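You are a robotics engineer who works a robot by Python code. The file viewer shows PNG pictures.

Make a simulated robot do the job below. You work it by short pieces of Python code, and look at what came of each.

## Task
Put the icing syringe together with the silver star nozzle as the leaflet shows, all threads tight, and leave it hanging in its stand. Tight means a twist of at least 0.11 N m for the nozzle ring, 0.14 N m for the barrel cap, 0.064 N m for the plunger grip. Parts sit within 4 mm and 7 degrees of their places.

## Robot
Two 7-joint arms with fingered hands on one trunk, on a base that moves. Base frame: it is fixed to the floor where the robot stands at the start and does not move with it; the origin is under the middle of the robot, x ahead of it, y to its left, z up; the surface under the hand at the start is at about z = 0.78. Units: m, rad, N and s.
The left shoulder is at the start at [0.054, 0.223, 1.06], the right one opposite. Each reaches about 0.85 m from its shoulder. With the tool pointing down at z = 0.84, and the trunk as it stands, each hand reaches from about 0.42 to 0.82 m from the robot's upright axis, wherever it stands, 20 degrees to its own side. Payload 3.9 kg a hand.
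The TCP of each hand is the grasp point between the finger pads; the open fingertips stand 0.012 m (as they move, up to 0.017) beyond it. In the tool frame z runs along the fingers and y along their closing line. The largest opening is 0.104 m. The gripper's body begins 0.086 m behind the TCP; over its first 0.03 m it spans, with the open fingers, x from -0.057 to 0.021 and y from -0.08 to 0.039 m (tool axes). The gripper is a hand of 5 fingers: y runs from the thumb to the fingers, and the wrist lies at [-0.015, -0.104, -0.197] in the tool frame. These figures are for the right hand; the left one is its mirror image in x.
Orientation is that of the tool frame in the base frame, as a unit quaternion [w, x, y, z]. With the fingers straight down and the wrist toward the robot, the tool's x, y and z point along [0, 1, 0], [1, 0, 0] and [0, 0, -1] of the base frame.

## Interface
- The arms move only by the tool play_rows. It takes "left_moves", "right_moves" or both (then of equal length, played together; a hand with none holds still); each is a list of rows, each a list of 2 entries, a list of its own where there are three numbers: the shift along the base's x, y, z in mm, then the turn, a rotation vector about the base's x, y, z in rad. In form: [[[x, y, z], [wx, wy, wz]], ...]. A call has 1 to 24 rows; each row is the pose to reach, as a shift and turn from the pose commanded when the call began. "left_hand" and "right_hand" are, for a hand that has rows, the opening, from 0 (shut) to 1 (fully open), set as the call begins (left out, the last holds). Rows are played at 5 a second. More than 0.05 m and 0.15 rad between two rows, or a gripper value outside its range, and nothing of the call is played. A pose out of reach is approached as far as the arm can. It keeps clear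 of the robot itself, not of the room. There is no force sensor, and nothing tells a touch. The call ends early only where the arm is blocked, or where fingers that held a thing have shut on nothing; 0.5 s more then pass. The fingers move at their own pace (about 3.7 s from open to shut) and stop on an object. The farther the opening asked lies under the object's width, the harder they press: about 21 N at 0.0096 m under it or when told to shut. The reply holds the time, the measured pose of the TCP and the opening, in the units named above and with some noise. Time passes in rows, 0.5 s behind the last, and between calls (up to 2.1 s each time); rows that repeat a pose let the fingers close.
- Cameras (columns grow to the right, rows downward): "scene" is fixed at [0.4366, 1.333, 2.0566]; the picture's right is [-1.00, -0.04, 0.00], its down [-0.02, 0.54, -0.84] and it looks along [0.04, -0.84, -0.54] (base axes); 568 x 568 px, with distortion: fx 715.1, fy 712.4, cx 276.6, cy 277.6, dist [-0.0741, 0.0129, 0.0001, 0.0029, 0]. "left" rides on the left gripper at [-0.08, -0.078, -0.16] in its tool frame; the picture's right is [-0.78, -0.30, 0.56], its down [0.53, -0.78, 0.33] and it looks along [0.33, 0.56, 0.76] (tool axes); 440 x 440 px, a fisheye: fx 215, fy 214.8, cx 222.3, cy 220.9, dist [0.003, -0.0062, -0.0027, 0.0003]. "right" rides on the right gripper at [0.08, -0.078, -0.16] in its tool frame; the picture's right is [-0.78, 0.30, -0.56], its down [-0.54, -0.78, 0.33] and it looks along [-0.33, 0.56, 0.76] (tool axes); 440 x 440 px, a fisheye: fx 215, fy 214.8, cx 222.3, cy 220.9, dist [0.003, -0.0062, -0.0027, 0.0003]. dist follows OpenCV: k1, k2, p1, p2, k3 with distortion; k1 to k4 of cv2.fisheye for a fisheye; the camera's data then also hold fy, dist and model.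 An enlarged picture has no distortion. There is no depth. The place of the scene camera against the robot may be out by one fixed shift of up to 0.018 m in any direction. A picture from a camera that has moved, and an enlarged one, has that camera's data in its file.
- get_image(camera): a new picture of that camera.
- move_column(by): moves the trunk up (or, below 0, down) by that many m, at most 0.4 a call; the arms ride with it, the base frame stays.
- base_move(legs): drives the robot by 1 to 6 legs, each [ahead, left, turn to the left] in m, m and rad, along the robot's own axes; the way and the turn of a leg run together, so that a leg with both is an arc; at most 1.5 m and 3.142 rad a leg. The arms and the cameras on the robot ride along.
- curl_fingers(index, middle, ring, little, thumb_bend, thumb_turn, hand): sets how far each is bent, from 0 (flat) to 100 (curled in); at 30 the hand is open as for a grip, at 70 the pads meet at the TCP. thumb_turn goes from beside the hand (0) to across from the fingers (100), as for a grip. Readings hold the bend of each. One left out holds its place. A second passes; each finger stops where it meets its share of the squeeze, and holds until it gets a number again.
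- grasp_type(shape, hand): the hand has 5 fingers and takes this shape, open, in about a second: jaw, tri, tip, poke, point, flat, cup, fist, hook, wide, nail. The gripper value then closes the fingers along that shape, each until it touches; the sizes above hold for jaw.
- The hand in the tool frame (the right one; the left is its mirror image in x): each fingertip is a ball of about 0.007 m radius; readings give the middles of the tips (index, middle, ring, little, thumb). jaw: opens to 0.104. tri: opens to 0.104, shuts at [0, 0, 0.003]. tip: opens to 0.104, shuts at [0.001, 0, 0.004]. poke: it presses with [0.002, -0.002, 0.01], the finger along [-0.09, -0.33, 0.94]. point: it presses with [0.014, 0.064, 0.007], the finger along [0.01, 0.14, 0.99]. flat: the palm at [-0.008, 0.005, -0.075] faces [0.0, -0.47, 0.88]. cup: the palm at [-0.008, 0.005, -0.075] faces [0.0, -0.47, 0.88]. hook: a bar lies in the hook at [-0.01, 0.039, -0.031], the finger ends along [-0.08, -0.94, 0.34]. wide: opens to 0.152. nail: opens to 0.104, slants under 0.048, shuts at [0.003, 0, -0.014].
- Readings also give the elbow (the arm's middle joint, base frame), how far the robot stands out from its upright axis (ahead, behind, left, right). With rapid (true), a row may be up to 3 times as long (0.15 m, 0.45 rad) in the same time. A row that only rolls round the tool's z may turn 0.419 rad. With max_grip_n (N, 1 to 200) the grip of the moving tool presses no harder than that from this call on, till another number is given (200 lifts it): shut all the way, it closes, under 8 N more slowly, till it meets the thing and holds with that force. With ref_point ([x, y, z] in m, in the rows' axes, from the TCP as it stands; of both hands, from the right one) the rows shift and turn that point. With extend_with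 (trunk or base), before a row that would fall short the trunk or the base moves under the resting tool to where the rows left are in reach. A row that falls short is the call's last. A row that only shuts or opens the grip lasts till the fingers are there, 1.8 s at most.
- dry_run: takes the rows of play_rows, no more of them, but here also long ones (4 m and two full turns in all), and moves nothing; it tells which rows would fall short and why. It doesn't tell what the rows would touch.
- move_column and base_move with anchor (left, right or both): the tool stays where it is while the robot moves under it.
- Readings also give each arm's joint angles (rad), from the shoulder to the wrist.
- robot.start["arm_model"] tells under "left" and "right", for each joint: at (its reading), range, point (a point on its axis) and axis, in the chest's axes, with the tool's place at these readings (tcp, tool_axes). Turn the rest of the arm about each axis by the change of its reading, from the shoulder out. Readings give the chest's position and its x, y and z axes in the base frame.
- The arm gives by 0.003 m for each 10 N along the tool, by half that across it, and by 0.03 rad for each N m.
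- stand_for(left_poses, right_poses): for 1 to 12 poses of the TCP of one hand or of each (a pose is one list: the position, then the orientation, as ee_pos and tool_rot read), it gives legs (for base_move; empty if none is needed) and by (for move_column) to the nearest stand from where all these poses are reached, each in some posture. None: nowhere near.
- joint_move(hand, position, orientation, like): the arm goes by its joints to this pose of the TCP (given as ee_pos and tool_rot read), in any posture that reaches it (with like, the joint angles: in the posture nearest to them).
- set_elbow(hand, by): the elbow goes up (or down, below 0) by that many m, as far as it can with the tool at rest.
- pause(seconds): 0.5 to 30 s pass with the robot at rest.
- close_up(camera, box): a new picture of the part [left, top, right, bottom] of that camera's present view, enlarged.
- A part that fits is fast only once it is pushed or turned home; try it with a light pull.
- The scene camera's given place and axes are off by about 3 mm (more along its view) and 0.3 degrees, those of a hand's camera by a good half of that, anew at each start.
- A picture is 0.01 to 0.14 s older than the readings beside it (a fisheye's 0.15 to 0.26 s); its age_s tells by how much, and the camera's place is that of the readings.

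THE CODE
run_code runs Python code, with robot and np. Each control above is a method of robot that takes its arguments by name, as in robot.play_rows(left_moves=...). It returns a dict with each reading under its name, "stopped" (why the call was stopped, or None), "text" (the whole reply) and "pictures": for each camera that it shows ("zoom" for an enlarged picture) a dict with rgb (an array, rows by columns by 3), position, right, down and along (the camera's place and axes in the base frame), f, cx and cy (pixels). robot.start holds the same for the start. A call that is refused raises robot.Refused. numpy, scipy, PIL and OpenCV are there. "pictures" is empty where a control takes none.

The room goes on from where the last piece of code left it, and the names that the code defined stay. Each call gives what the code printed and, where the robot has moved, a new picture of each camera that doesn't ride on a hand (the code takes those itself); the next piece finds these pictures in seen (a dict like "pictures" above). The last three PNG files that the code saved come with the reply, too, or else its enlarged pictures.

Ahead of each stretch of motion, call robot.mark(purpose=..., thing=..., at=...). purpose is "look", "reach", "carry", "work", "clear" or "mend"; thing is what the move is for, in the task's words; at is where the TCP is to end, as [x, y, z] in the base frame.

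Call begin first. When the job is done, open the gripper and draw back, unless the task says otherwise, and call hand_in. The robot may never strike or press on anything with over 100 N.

Request:
begin()

```text
The code runs in /workdir/runs/start0.
t: 0.0
left_ee_pos: [0.4997, -0.0712, 1.0395]
left_tool_rot: [-0.001, 0.707, 0.707, 0.0]
left_grip_width: 0.1039
left_shape: jaw
left_bend: [30.0, 30.0, 30.0, 30.0, 30.0, 97.0]
left_fingertips: [[-0.0059, 0.0581, 0.0028], [0.0108, 0.0596, 0.0037], [0.0271, 0.0605, 0.0003], [0.0432, 0.057, -0.0196], [0.0, -0.0594, 0.0023]]
left_joint angles: [1.801, 0.023, -1.08, 1.578, 0.949, -1.97, 1.281]
left_elbow: [0.3797, 0.2154, 1.0922]
right_ee_pos: [0.2937, -0.3921, 1.104]
right_tool_rot: [-0.001, 0.707, 0.707, -0.001]
right_grip_width: 0.1036
right_shape: jaw
right_bend: [30.0, 30.0, 30.0, 30.0, 30.0, 97.0]
right_fingertips: [[0.0061, 0.0572, 0.0028], [-0.0111, 0.0591, 0.0037], [-0.0283, 0.0588, -0.0005], [-0.0431, 0.0563, -0.0193], [0.0004, -0.0597, 0.0023]]
right_joint angles: [0.414, 1.536, 0.824, 2.168, 1.798, -1.95, 0.618]
right_elbow: [0.0693, -0.5485, 1.0662]
trunk travel left (down, up): [-0.183, 0.208]
robot x, y, heading: [-0.0016, -0.0004, 0.002]
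stands out: [0.575, 0.421, 0.286, 0.62]
chest position: [0.0155, -0.0034, 1.065]
chest axes: [[0.9879, 0.0004, -0.1552], [0.0, 1.0, 0.0023], [0.1552, -0.0023, 0.9879]]
at 0 s; pictures: scene
```

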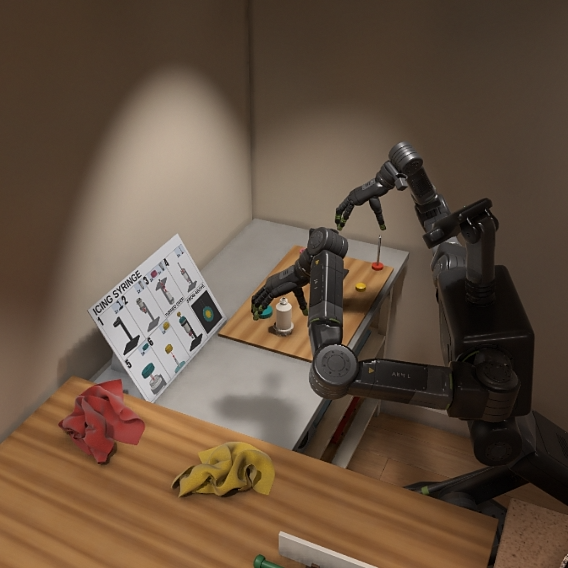

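```python
from PIL import Image
import cv2, json
def save(p,name,s=1):
    im=Image.fromarray(np.asarray(p['rgb']).astype(np.uint8))
    if s!=1: im=im.resize((int(im.width*s),int(im.height*s)),Image.LANCZOS)
    im.save(name)
r=robot.close_up(camera='scene',box=[80,225,240,405])
print(r['text']); print({k:(v if k!='rgb' else v.shape) for k,v in r['pictures']['zoom'].items()})
save(r['pictures']['zoom'],'a.png',2)
L=robot.get_image(camera='left'); R=robot.get_image(camera='right')
print({k:(v if k!='rgb' else v.shape) for k,v in L['pictures']['left'].items()})
save(L['pictures']['left'],'b.png',2);save(R['pictures']['right'],'c.png',2)
print(robot.start.keys()); print(robot.start['arm_model'])
```

```text
3.12 times; it has an f, cx and cy of its own
{'position': array([0.4366, 1.333 , 2.0566]), 'right': array([-0.999 , -0.0441,  0.    ]), 'down': array([-0.024 ,  0.5431, -0.8393]), 'along': array([ 0.037 , -0.8385, -0.5436]), 'f': 2228.6, 'cx': 650.6, 'cy': 165.6, 'age_s': 0.039, 'rgb': (568, 568, 3)}
{'position': array([ 0.4215, -0.1493,  1.2017]), 'right': array([-0.2964, -0.7757, -0.5571]), 'down': array([-0.7776,  0.5347, -0.3306]), 'along': array([ 0.5544,  0.3352, -0.7618]), 'f': 215.0, 'cx': 222.3, 'cy': 220.9, 'fy': 214.8, 'dist': array([ 0.003 , -0.0062, -0.0027,  0.0003]), 'model': 'fisheye', 'age_s': 0.249, 'rgb': (440, 440, 3)}
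dict_keys(['stopped', 'text', 't', 'left_ee_pos', 'left_tool_rot', 'left_grip_width', 'left_shape', 'left_bend', 'left_fingertips', 'left_joint angles', 'left_elbow', 'right_ee_pos', 'right_tool_rot', 'right_grip_width', 'right_shape', 'right_bend', 'right_fingertips', 'right_joint angles', 'right_elbow', 'trunk travel left (down, up)', 'robot x, y, heading', 'stands out', 'chest position', 'chest axes', 'pictures', 'arm_model'])
{'left': {'at': [1.80135, 0.02234, -1.08123, 1.57778, 0.94928, -1.96978, 1.2809], 'range': [[-1.15192, 2.96706], [-0.40143, 2.56563], [-2.56563, 2.56563], [0.03491, 2.51327], [-2.86234, 2.86234], [-2.00713, 2.00713], [-3.00197, 3.00197]], 'point': [[0.0389, 0.156, 0.0001], [0.0389, 0.2255, 0.0], [0.1346, 0.2277, 0.0225], [0.3559, 0.2153, 0.0844], [0.3661, 0.1303, 0.1339], [0.3464, -0.0509, 0.229], [0.3859, -0.0511, 0.1907]], 'axis': [[-0.0004, -1.0, 0.0023], [-0.2295, 0.0023, 0.9733], [-0.9731, -0.0226, -0.2294], [0.2126, -0.4722, -0.8555], [0.0959, 0.8814, -0.4626], [-0.6668, -0.2883, -0.6873], [-0.7183, 0.0026, 0.6957]], 'slides': [False, False, False, False, False, False, False], 'tcp': [0.4801, -0.0666, 0.0504], 'tool_axes': [[0.0002, 1.0, -0.0036], [0.9879, 0.0004, 0.1549], [0.1549, -0.0036, -0.9879]]}, 'right': {'at': [0.41382, 1.53606, 0.82414, 2.167, 1.79839, -1.94918, 0.6175], 'range': [[-1.15192, 2.96706], [-0.40143, 2.56563], [-2.56563, 2.56563], [0.03491, 2.51327], [-2.86234, 2.86234], [-2.00713, 2.00713], [-3.00197, 3.00197]], 'point': [[0.0388, -0.1511, 0.0008], [0.0388, -0.2206, 0.001], [0.0401, -0.3188, -0.0019], [0.0498, -0.5485, 0.0103], [0.079, -0.5129, 0.0977], [0.1329, -0.4015, 0.2619], [0.1724, -0.4017, 0.2236]], 'axis': [[-0.0004, -1.0, 0.0023], [-0.9152, -0.0006, -0.403], [0.0136, -0.9995, -0.0295], [-0.9453, -0.0225, 0.3255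], [0.2621, 0.5418, 0.7986], [0.4026, -0.8135, 0.4197], [0.7181, -0.0037, -0.6959]], 'slides': [False, False, False, False, False, False, False], 'tcp': [0.2666, -0.3874, 0.0831], 'tool_axes': [[0.0005, 1.0, -0.0048], [0.988, 0.0003, 0.1547], [0.1547, -0.0048, -0.9879]]}}
at 0 s; pictures: a.png, b.png, c.png
```

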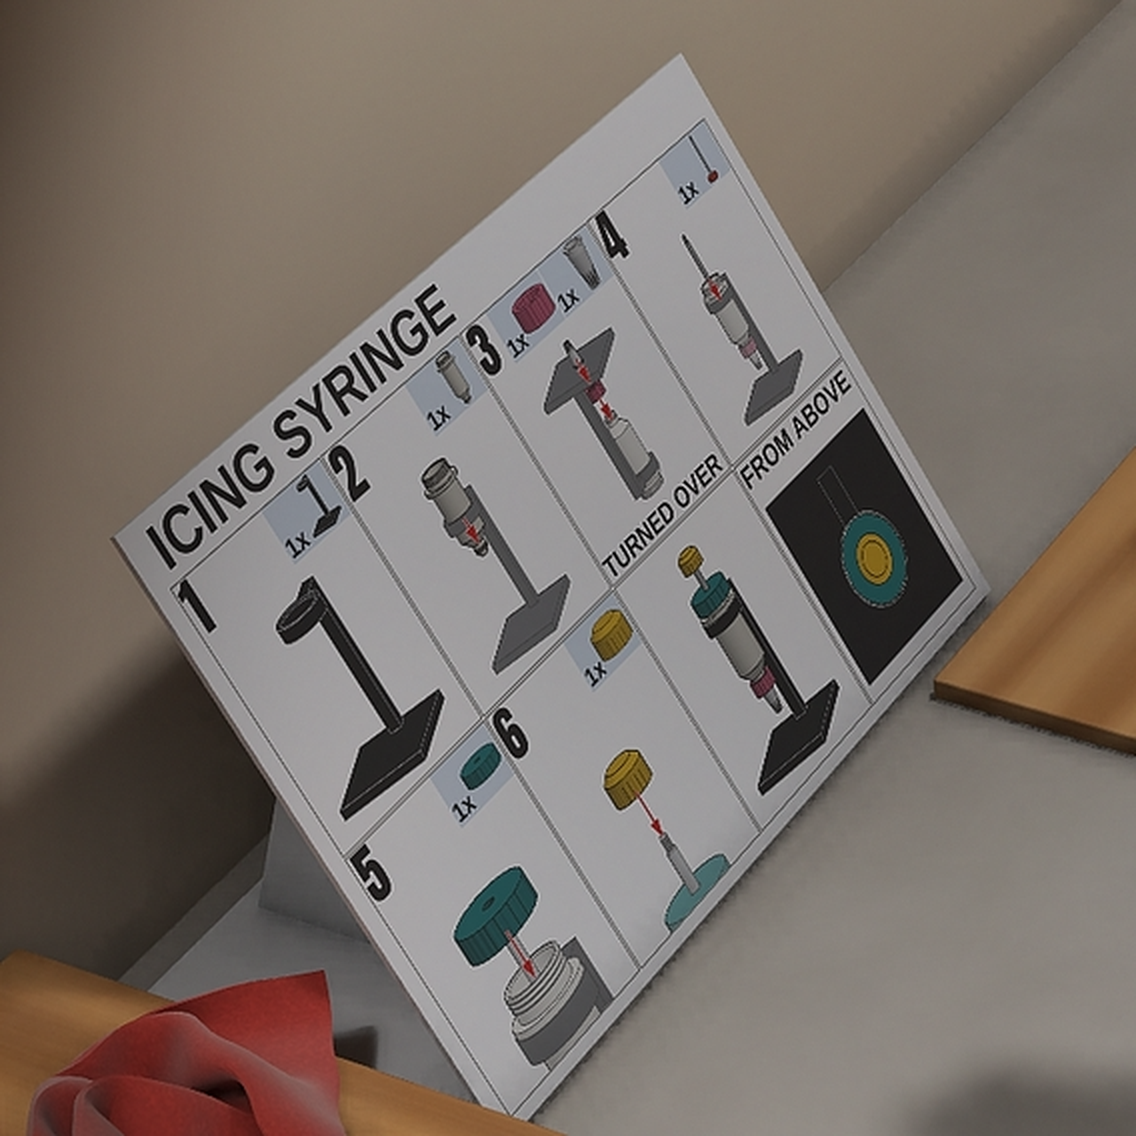

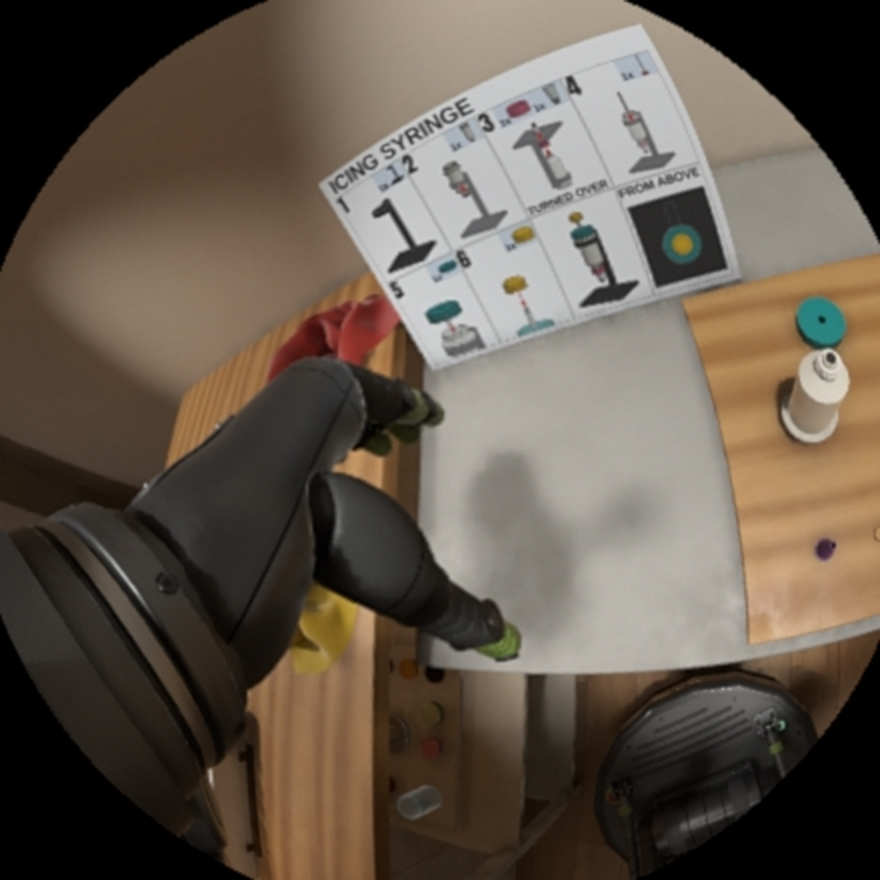

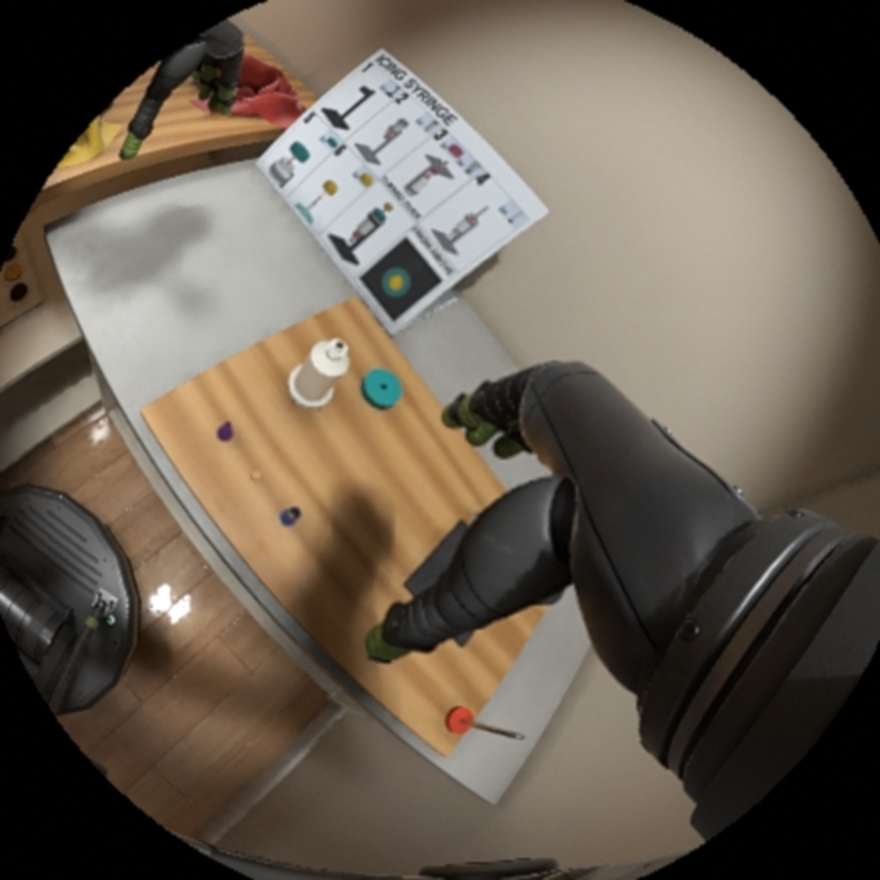

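```python
def cu(cam,box,name=None,s=2):
    r=robot.close_up(camera=cam,box=[int(v) for v in box]); p=r['pictures']['zoom']
    if name: save(p,name,s)
    return p
a=cu('scene',[135,245,205,315],'a.png')
b=cu('left',[235,20,345,130],'b.png')
c=cu('scene',[235,205,415,365],'c.png')
```

```text
at 0 s; pictures: a.png, b.png, c.png
```

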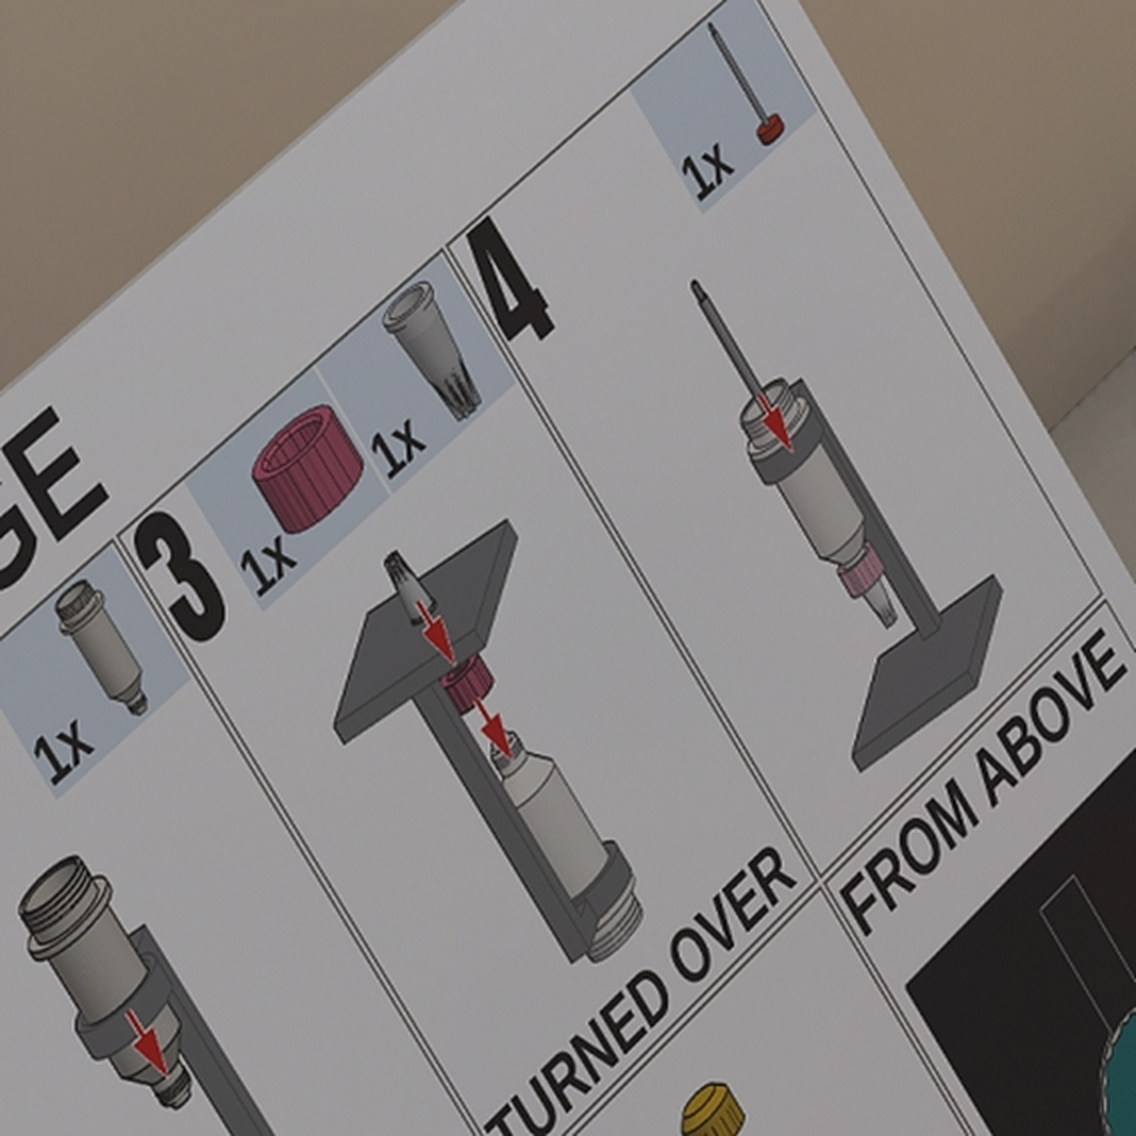

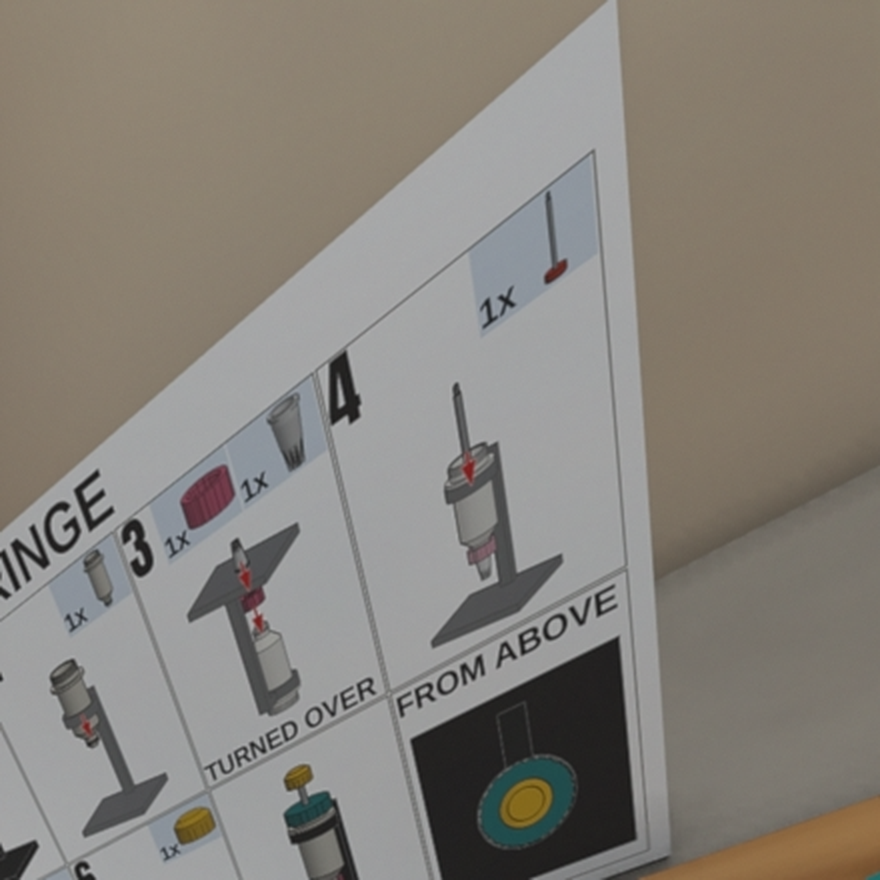

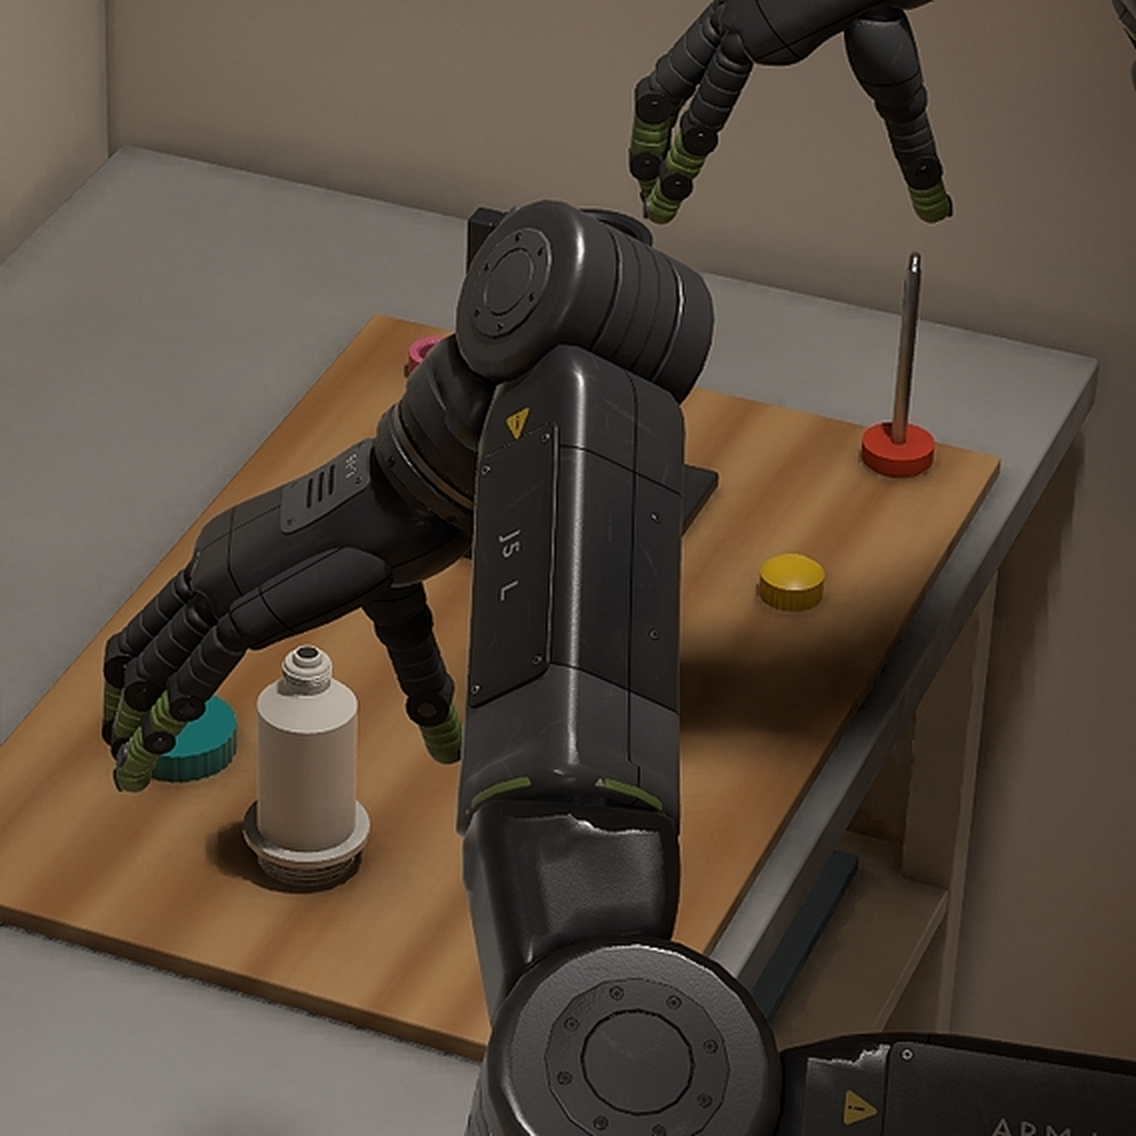

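```python
a=cu('right',[95,200,165,275],'a.png')
b=cu('right',[135,155,215,225],'b.png')
c=cu('right',[170,250,290,390],'c.png')
for p in (a,b,c): print({k:(v if k!='rgb' else v.shape) for k,v in p.items()})
```

```text
{'position': array([ 0.2161, -0.3123,  1.2656]), 'right': array([ 0.2967, -0.7754,  0.5574]), 'down': array([-0.7778, -0.5348, -0.33  ]), 'along': array([ 0.5541, -0.3356, -0.7619]), 'f': 1057.4, 'cx': 729.1, 'cy': 123.2, 'age_s': 0.179, 'rgb': (440, 440, 3)}
{'position': array([ 0.2161, -0.3123,  1.2656]), 'right': array([ 0.2967, -0.7754,  0.5574]), 'down': array([-0.7778, -0.5348, -0.33  ]), 'along': array([ 0.5541, -0.3356, -0.7619]), 'f': 1071.6, 'cx': 476.4, 'cy': 389.2, 'age_s': 0.179, 'rgb': (440, 440, 3)}
{'position': array([ 0.2161, -0.3123,  1.2656]), 'right': array([ 0.2967, -0.7754,  0.5574]), 'down': array([-0.7778, -0.5348, -0.33  ]), 'along': array([ 0.5541, -0.3356, -0.7619]), 'f': 478.6, 'cx': 195.3, 'cy': -65.5, 'age_s': 0.179, 'rgb': (440, 440, 3)}
at 0 s; pictures: a.png, b.png, c.png
```

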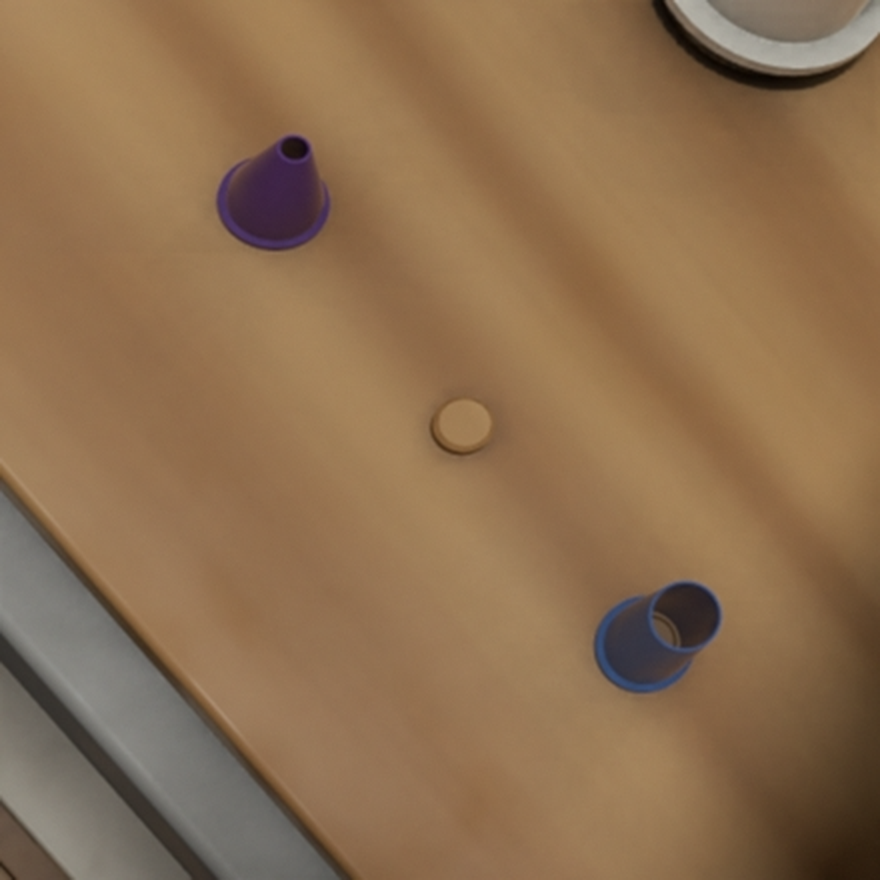

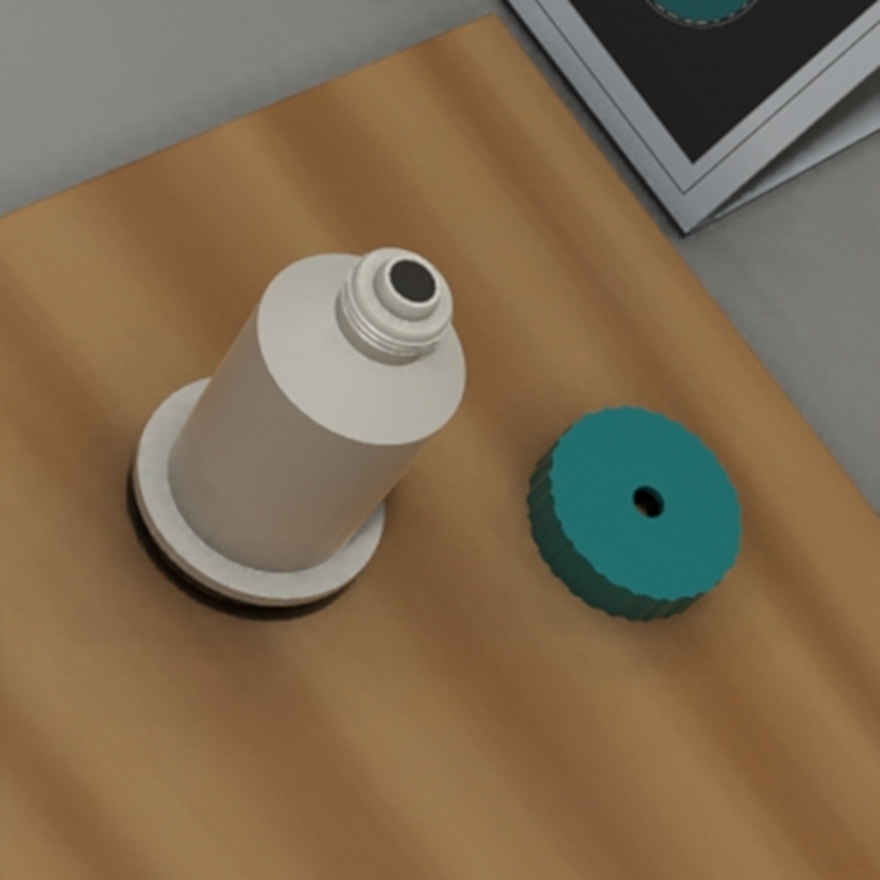

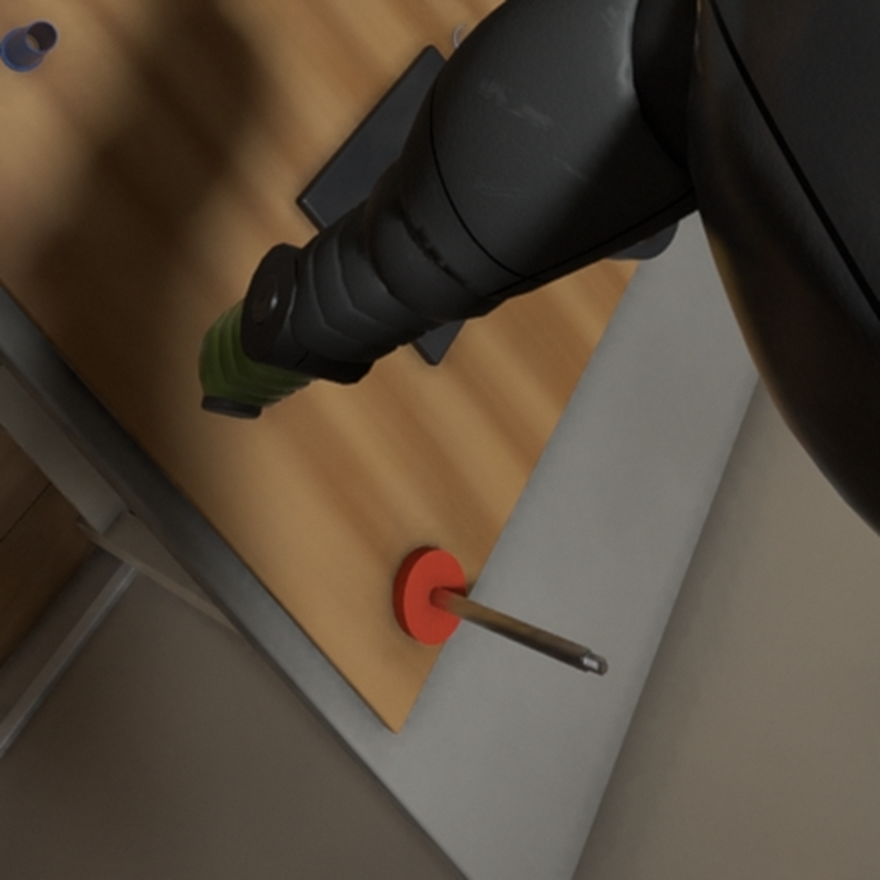

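```python
from scipy.spatial.transform import Rotation as Rot
np.set_printoptions(precision=4,suppress=True,linewidth=150)
def ray(p,u,v):
    f=p['f']; fy=p.get('fy',f)
    K=np.array([[f,0,p['cx']],[0,fy,p['cy']],[0,0,1.]])
    pt=np.array([[[u,v]]],float)
    if p.get('model')=='fisheye':
        x,y=cv2.fisheye.undistortPoints(pt,K,np.array(p['dist'],float).reshape(4,1))[0,0]
    elif 'dist' in p:
        x,y=cv2.undistortPoints(pt,K,np.array(p['dist'],float))[0,0]
    else: x,y=(u-p['cx'])/f,(v-p['cy'])/fy
    d=x*np.array(p['right'])+y*np.array(p['down'])+np.array(p['along'])
    return np.array(p['position'],float),d/np.linalg.norm(d)
def onz(p,u,v,z):
    o,d=ray(p,u,v); return o+d*(z-o[2])/d[2]
def proj(p,P):
    P=np.atleast_2d(P)-np.array(p['position'])
    X=np.stack([P@p['right'],P@p['down'],P@p['along']],1)
    f=p['f']; fy=p.get('fy',f)
    if p.get('model')=='fisheye':
        r=np.hypot(X[:,0],X[:,1]); th=np.arctan2(r,X[:,2]); k=p['dist']
        td=th*(1+k[0]*th**2+k[1]*th**4+k[2]*th**6+k[3]*th**8)
        x=X[:,0]/r*td;y=X[:,1]/r*td
    else:
        x=X[:,0]/X[:,2];y=X[:,1]/X[:,2]
        if 'dist' in p:
            k1,k2,p1,p2,k3=p['dist'];r2=x*x+y*y;m=1+k1*r2+k2*r2**2+k3*r2**3
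            x,y=x*m+2*p1*x*y+p2*(r2+2*x*x),y*m+p1*(r2+2*y*y)+2*p2*x*y
    return np.stack([f*x+p['cx'],fy*y+p['cy']],1)
def tri(*rays):
    A=np.zeros((3,3));b=np.zeros(3)
    for o,d in rays:
        M=np.eye(3)-np.outer(d,d);A+=M;b+=M@o
    P=np.linalg.solve(A,b)
    return P,[np.linalg.norm(np.cross(P-o,d)) for o,d in rays]
def r2(p,u,v): return ray(p,(u+.5)/2-.5,(v+.5)/2-.5)
def z2(p,u,v,z): return onz(p,(u+.5)/2-.5,(v+.5)/2-.5,z)
R_noz,R_bar,R_pl=a,b,c
S_all=cu('scene',[235,205,415,365])
L_bar=cu('left',[370,140,440,230],'a.png')
S_bar=cu('scene',[250,285,310,345],'b.png')
S_pl=cu('scene',[340,225,410,295],'c.png')
print('barrel tip',tri(r2(R_bar,412,280),r2(S_all,307,653)))
print('rod top',tri(r2(R_pl,602,667),r2(S_all,914,255)))
print('board corner',tri(r2(R_pl,398,733),r2(S_all,1000,459)))
```

```text
barrel tip (array([ 0.4912, -0.318 ,  0.9186]), [np.float64(0.0019277186009889786), np.float64(0.0019277186009889061)])
rod top (array([ 0.2019, -0.6454,  0.9438]), [np.float64(0.004441174112945599), np.float64(0.004441174112945421)])
board corner (array([ 0.1471, -0.6678,  0.8093]), [np.float64(0.006189177788242656), np.float64(0.006189177788242689)])
at 0 s; pictures: a.png, b.png, c.png
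```

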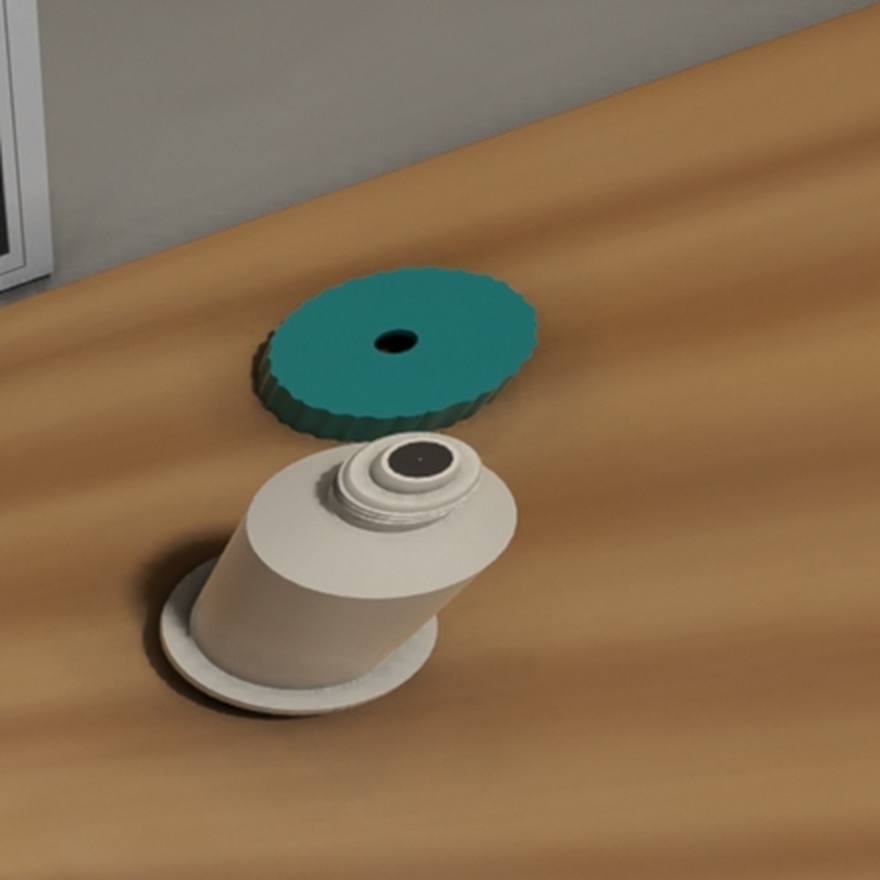

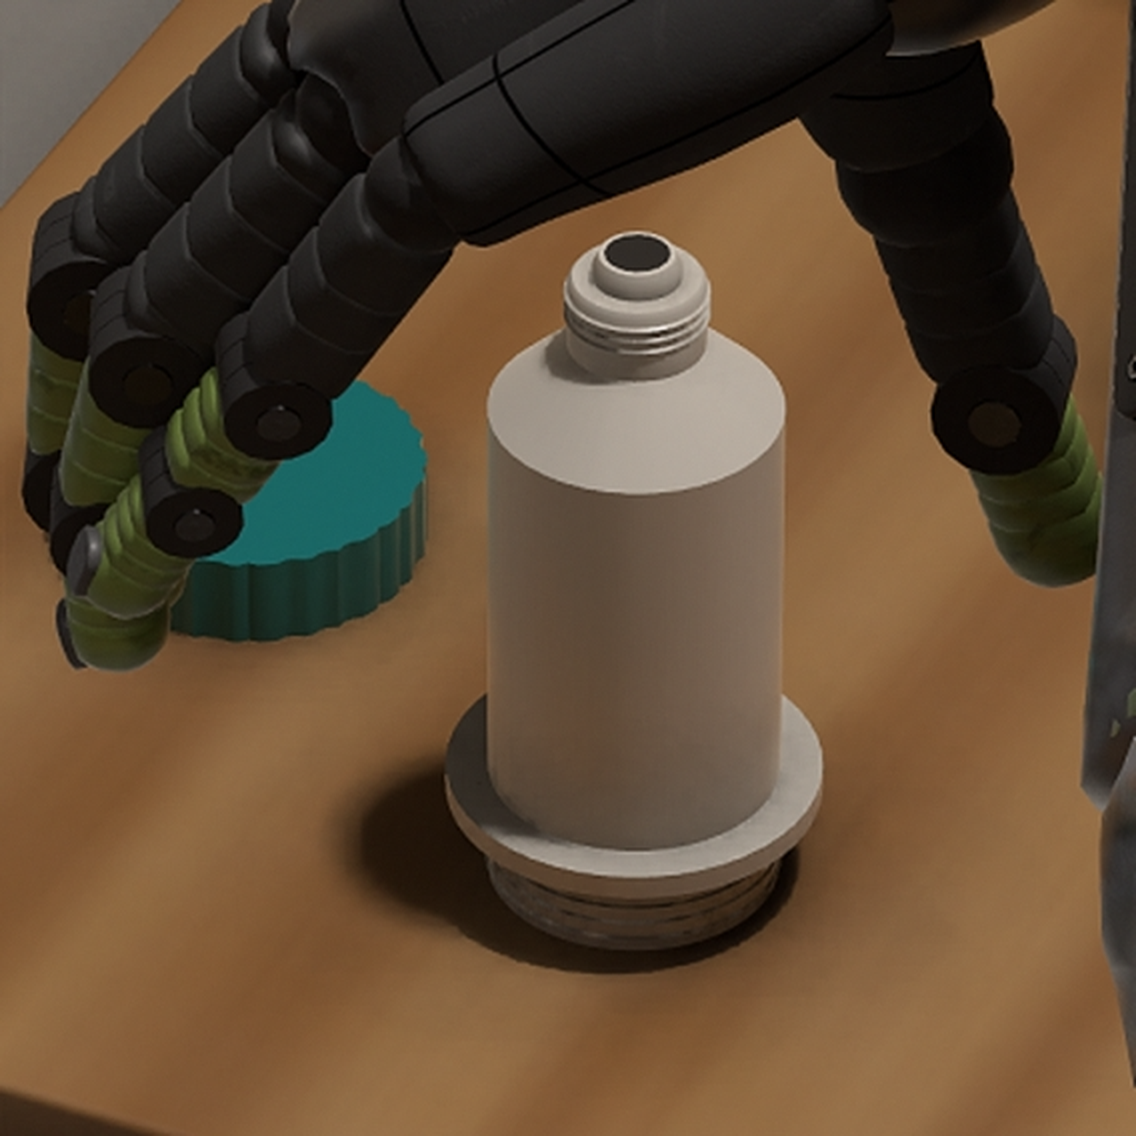

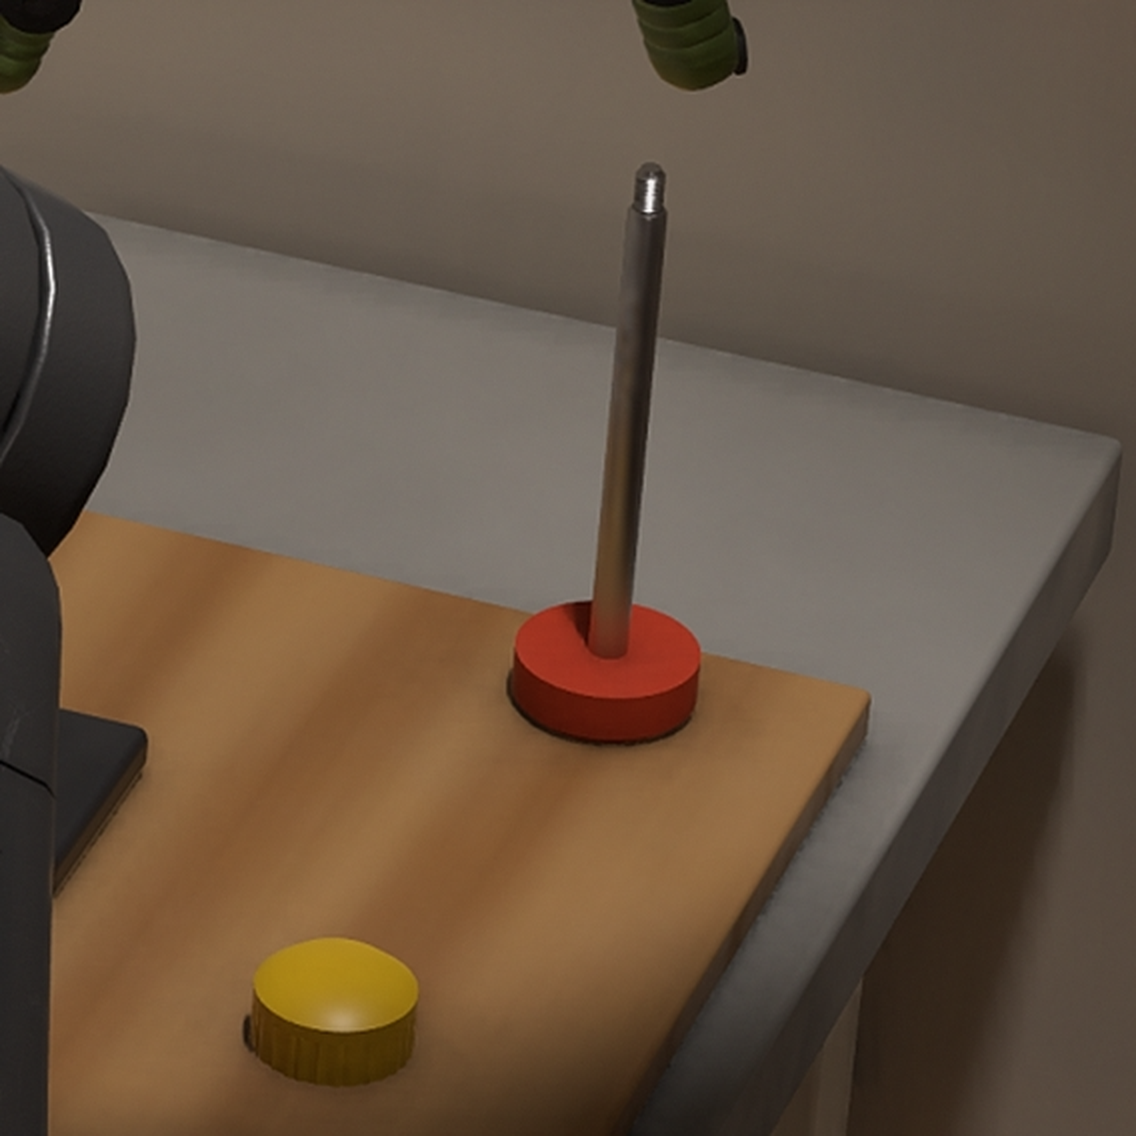

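```python
print('barrel tip LR',tri(r2(R_bar,412,280),r2(L_bar,420,459)))
print('cap hole LR',tri(r2(R_bar,648,501),r2(L_bar,396,341)))
L_n=cu('left',[365,250,440,335],'a.png')
R_n=cu('right',[55,185,135,245],'b.png')
L_c=cu('left',[325,115,395,185],'c.png')
```

```text
barrel tip LR (array([ 0.5028, -0.3197,  0.9088]), [np.float64(0.0014047023994620024), np.float64(0.001404702399462134)])
cap hole LR (array([ 0.5677, -0.4023,  0.8095]), [np.float64(0.0015888306913509978), np.float64(0.0015888306913509234)])
at 0 s; pictures: a.png, b.png, c.png
```

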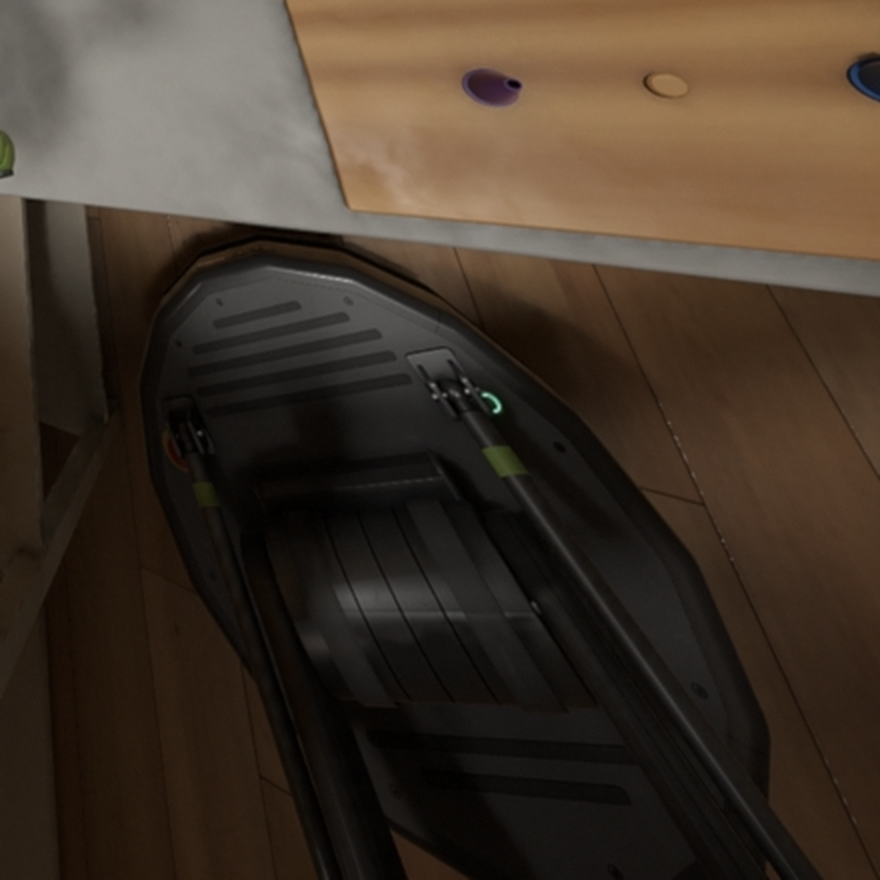

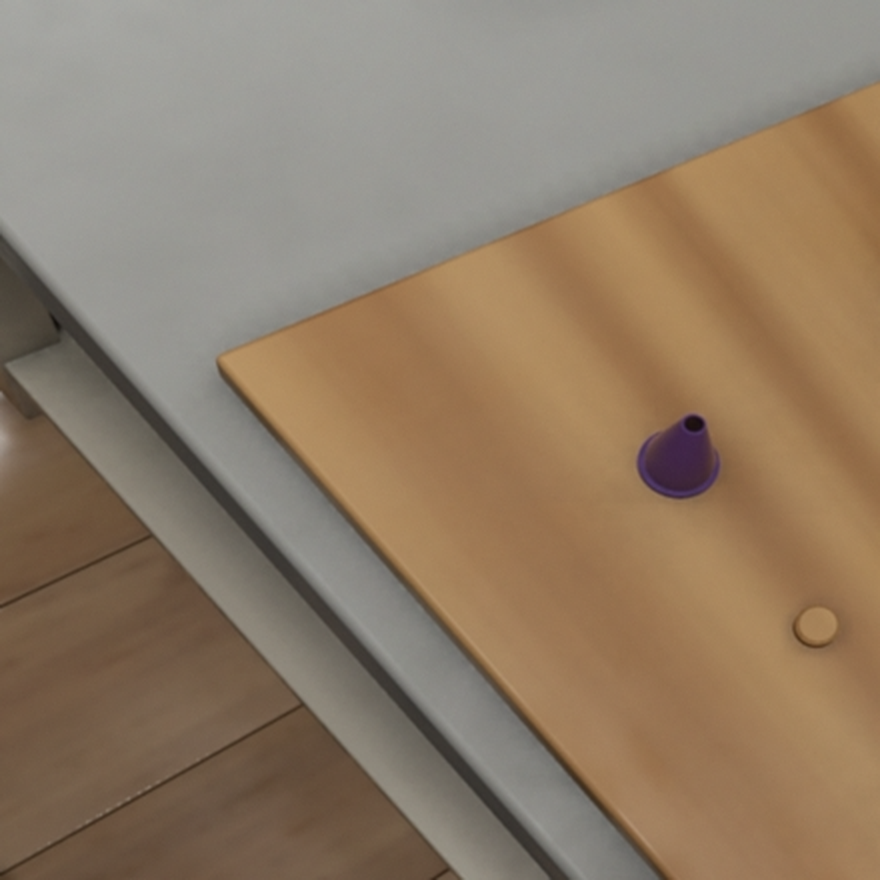

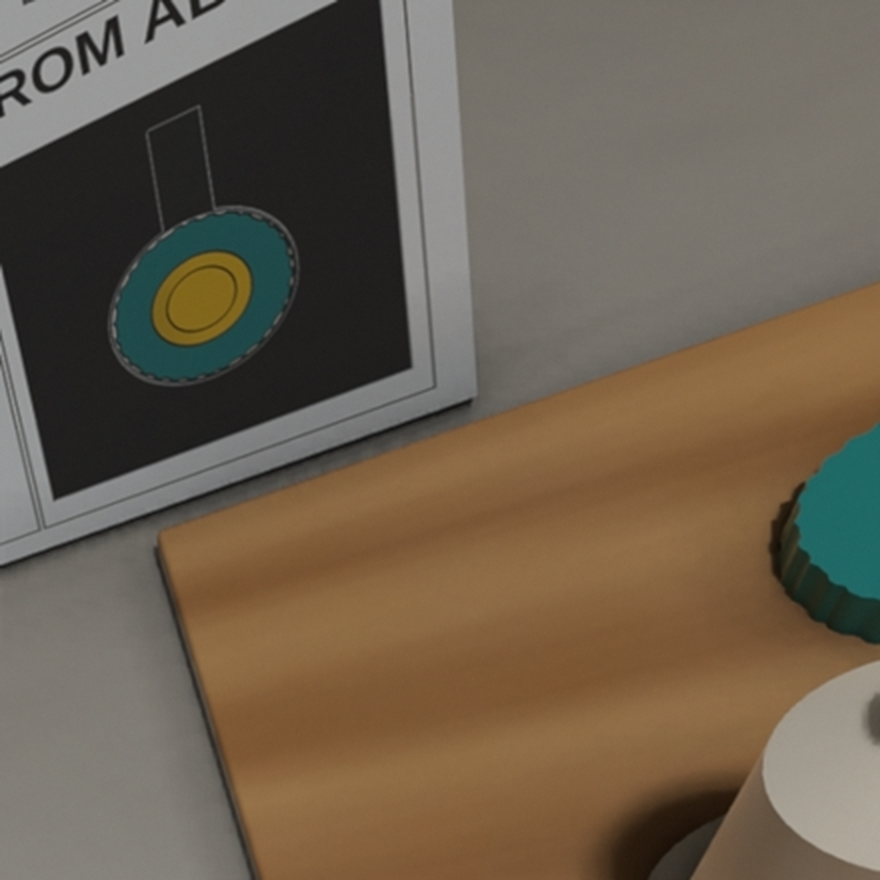

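```python
L_n,R_n,L_c
pts={}
pts['c1']=tri(r2(L_n,350,208),r2(R_n,220,357));pts['purple']=tri(r2(L_n,513,84),r2(R_n,694,423));pts['peg']=tri(r2(L_n,667,85),r2(R_n,817,624))
pts['c2']=tri(r2(L_c,160,534),r2(R_bar,495,14))
for k,v in pts.items(): print(k,v)
S_lf=cu('scene',[200,300,260,360],'a.png')
S_st=cu('scene',[280,220,350,290],'b.png')
R_sv=cu('right',[205,235,255,285],'c.png')
# scene offset
for P,ry in [(np.array([0.5028,-0.3197,0.9088]),r2(S_bar,637,252))]:
    o,d=ry; v=P-o; print(v-d*(v@d))
```

```text
c1 (array([ 0.3614, -0.1659,  0.7924]), [np.float64(0.0014556357830895737), np.float64(0.0014556357830895394)])
purple (array([ 0.3954, -0.2647,  0.826 ]), [np.float64(0.0012847791651445593), np.float64(0.001284779165144703)])
peg (array([ 0.3729, -0.3202,  0.7971]), [np.float64(0.0013954153034402904), np.float64(0.0013954153034403973)])
c2 (array([ 0.6925, -0.2999,  0.7937]), [np.float64(0.0011757132178219797), np.float64(0.0011757132178218715)])
[ 0.013   0.0037 -0.0047]
at 0 s; pictures: a.png, b.png, c.png
```

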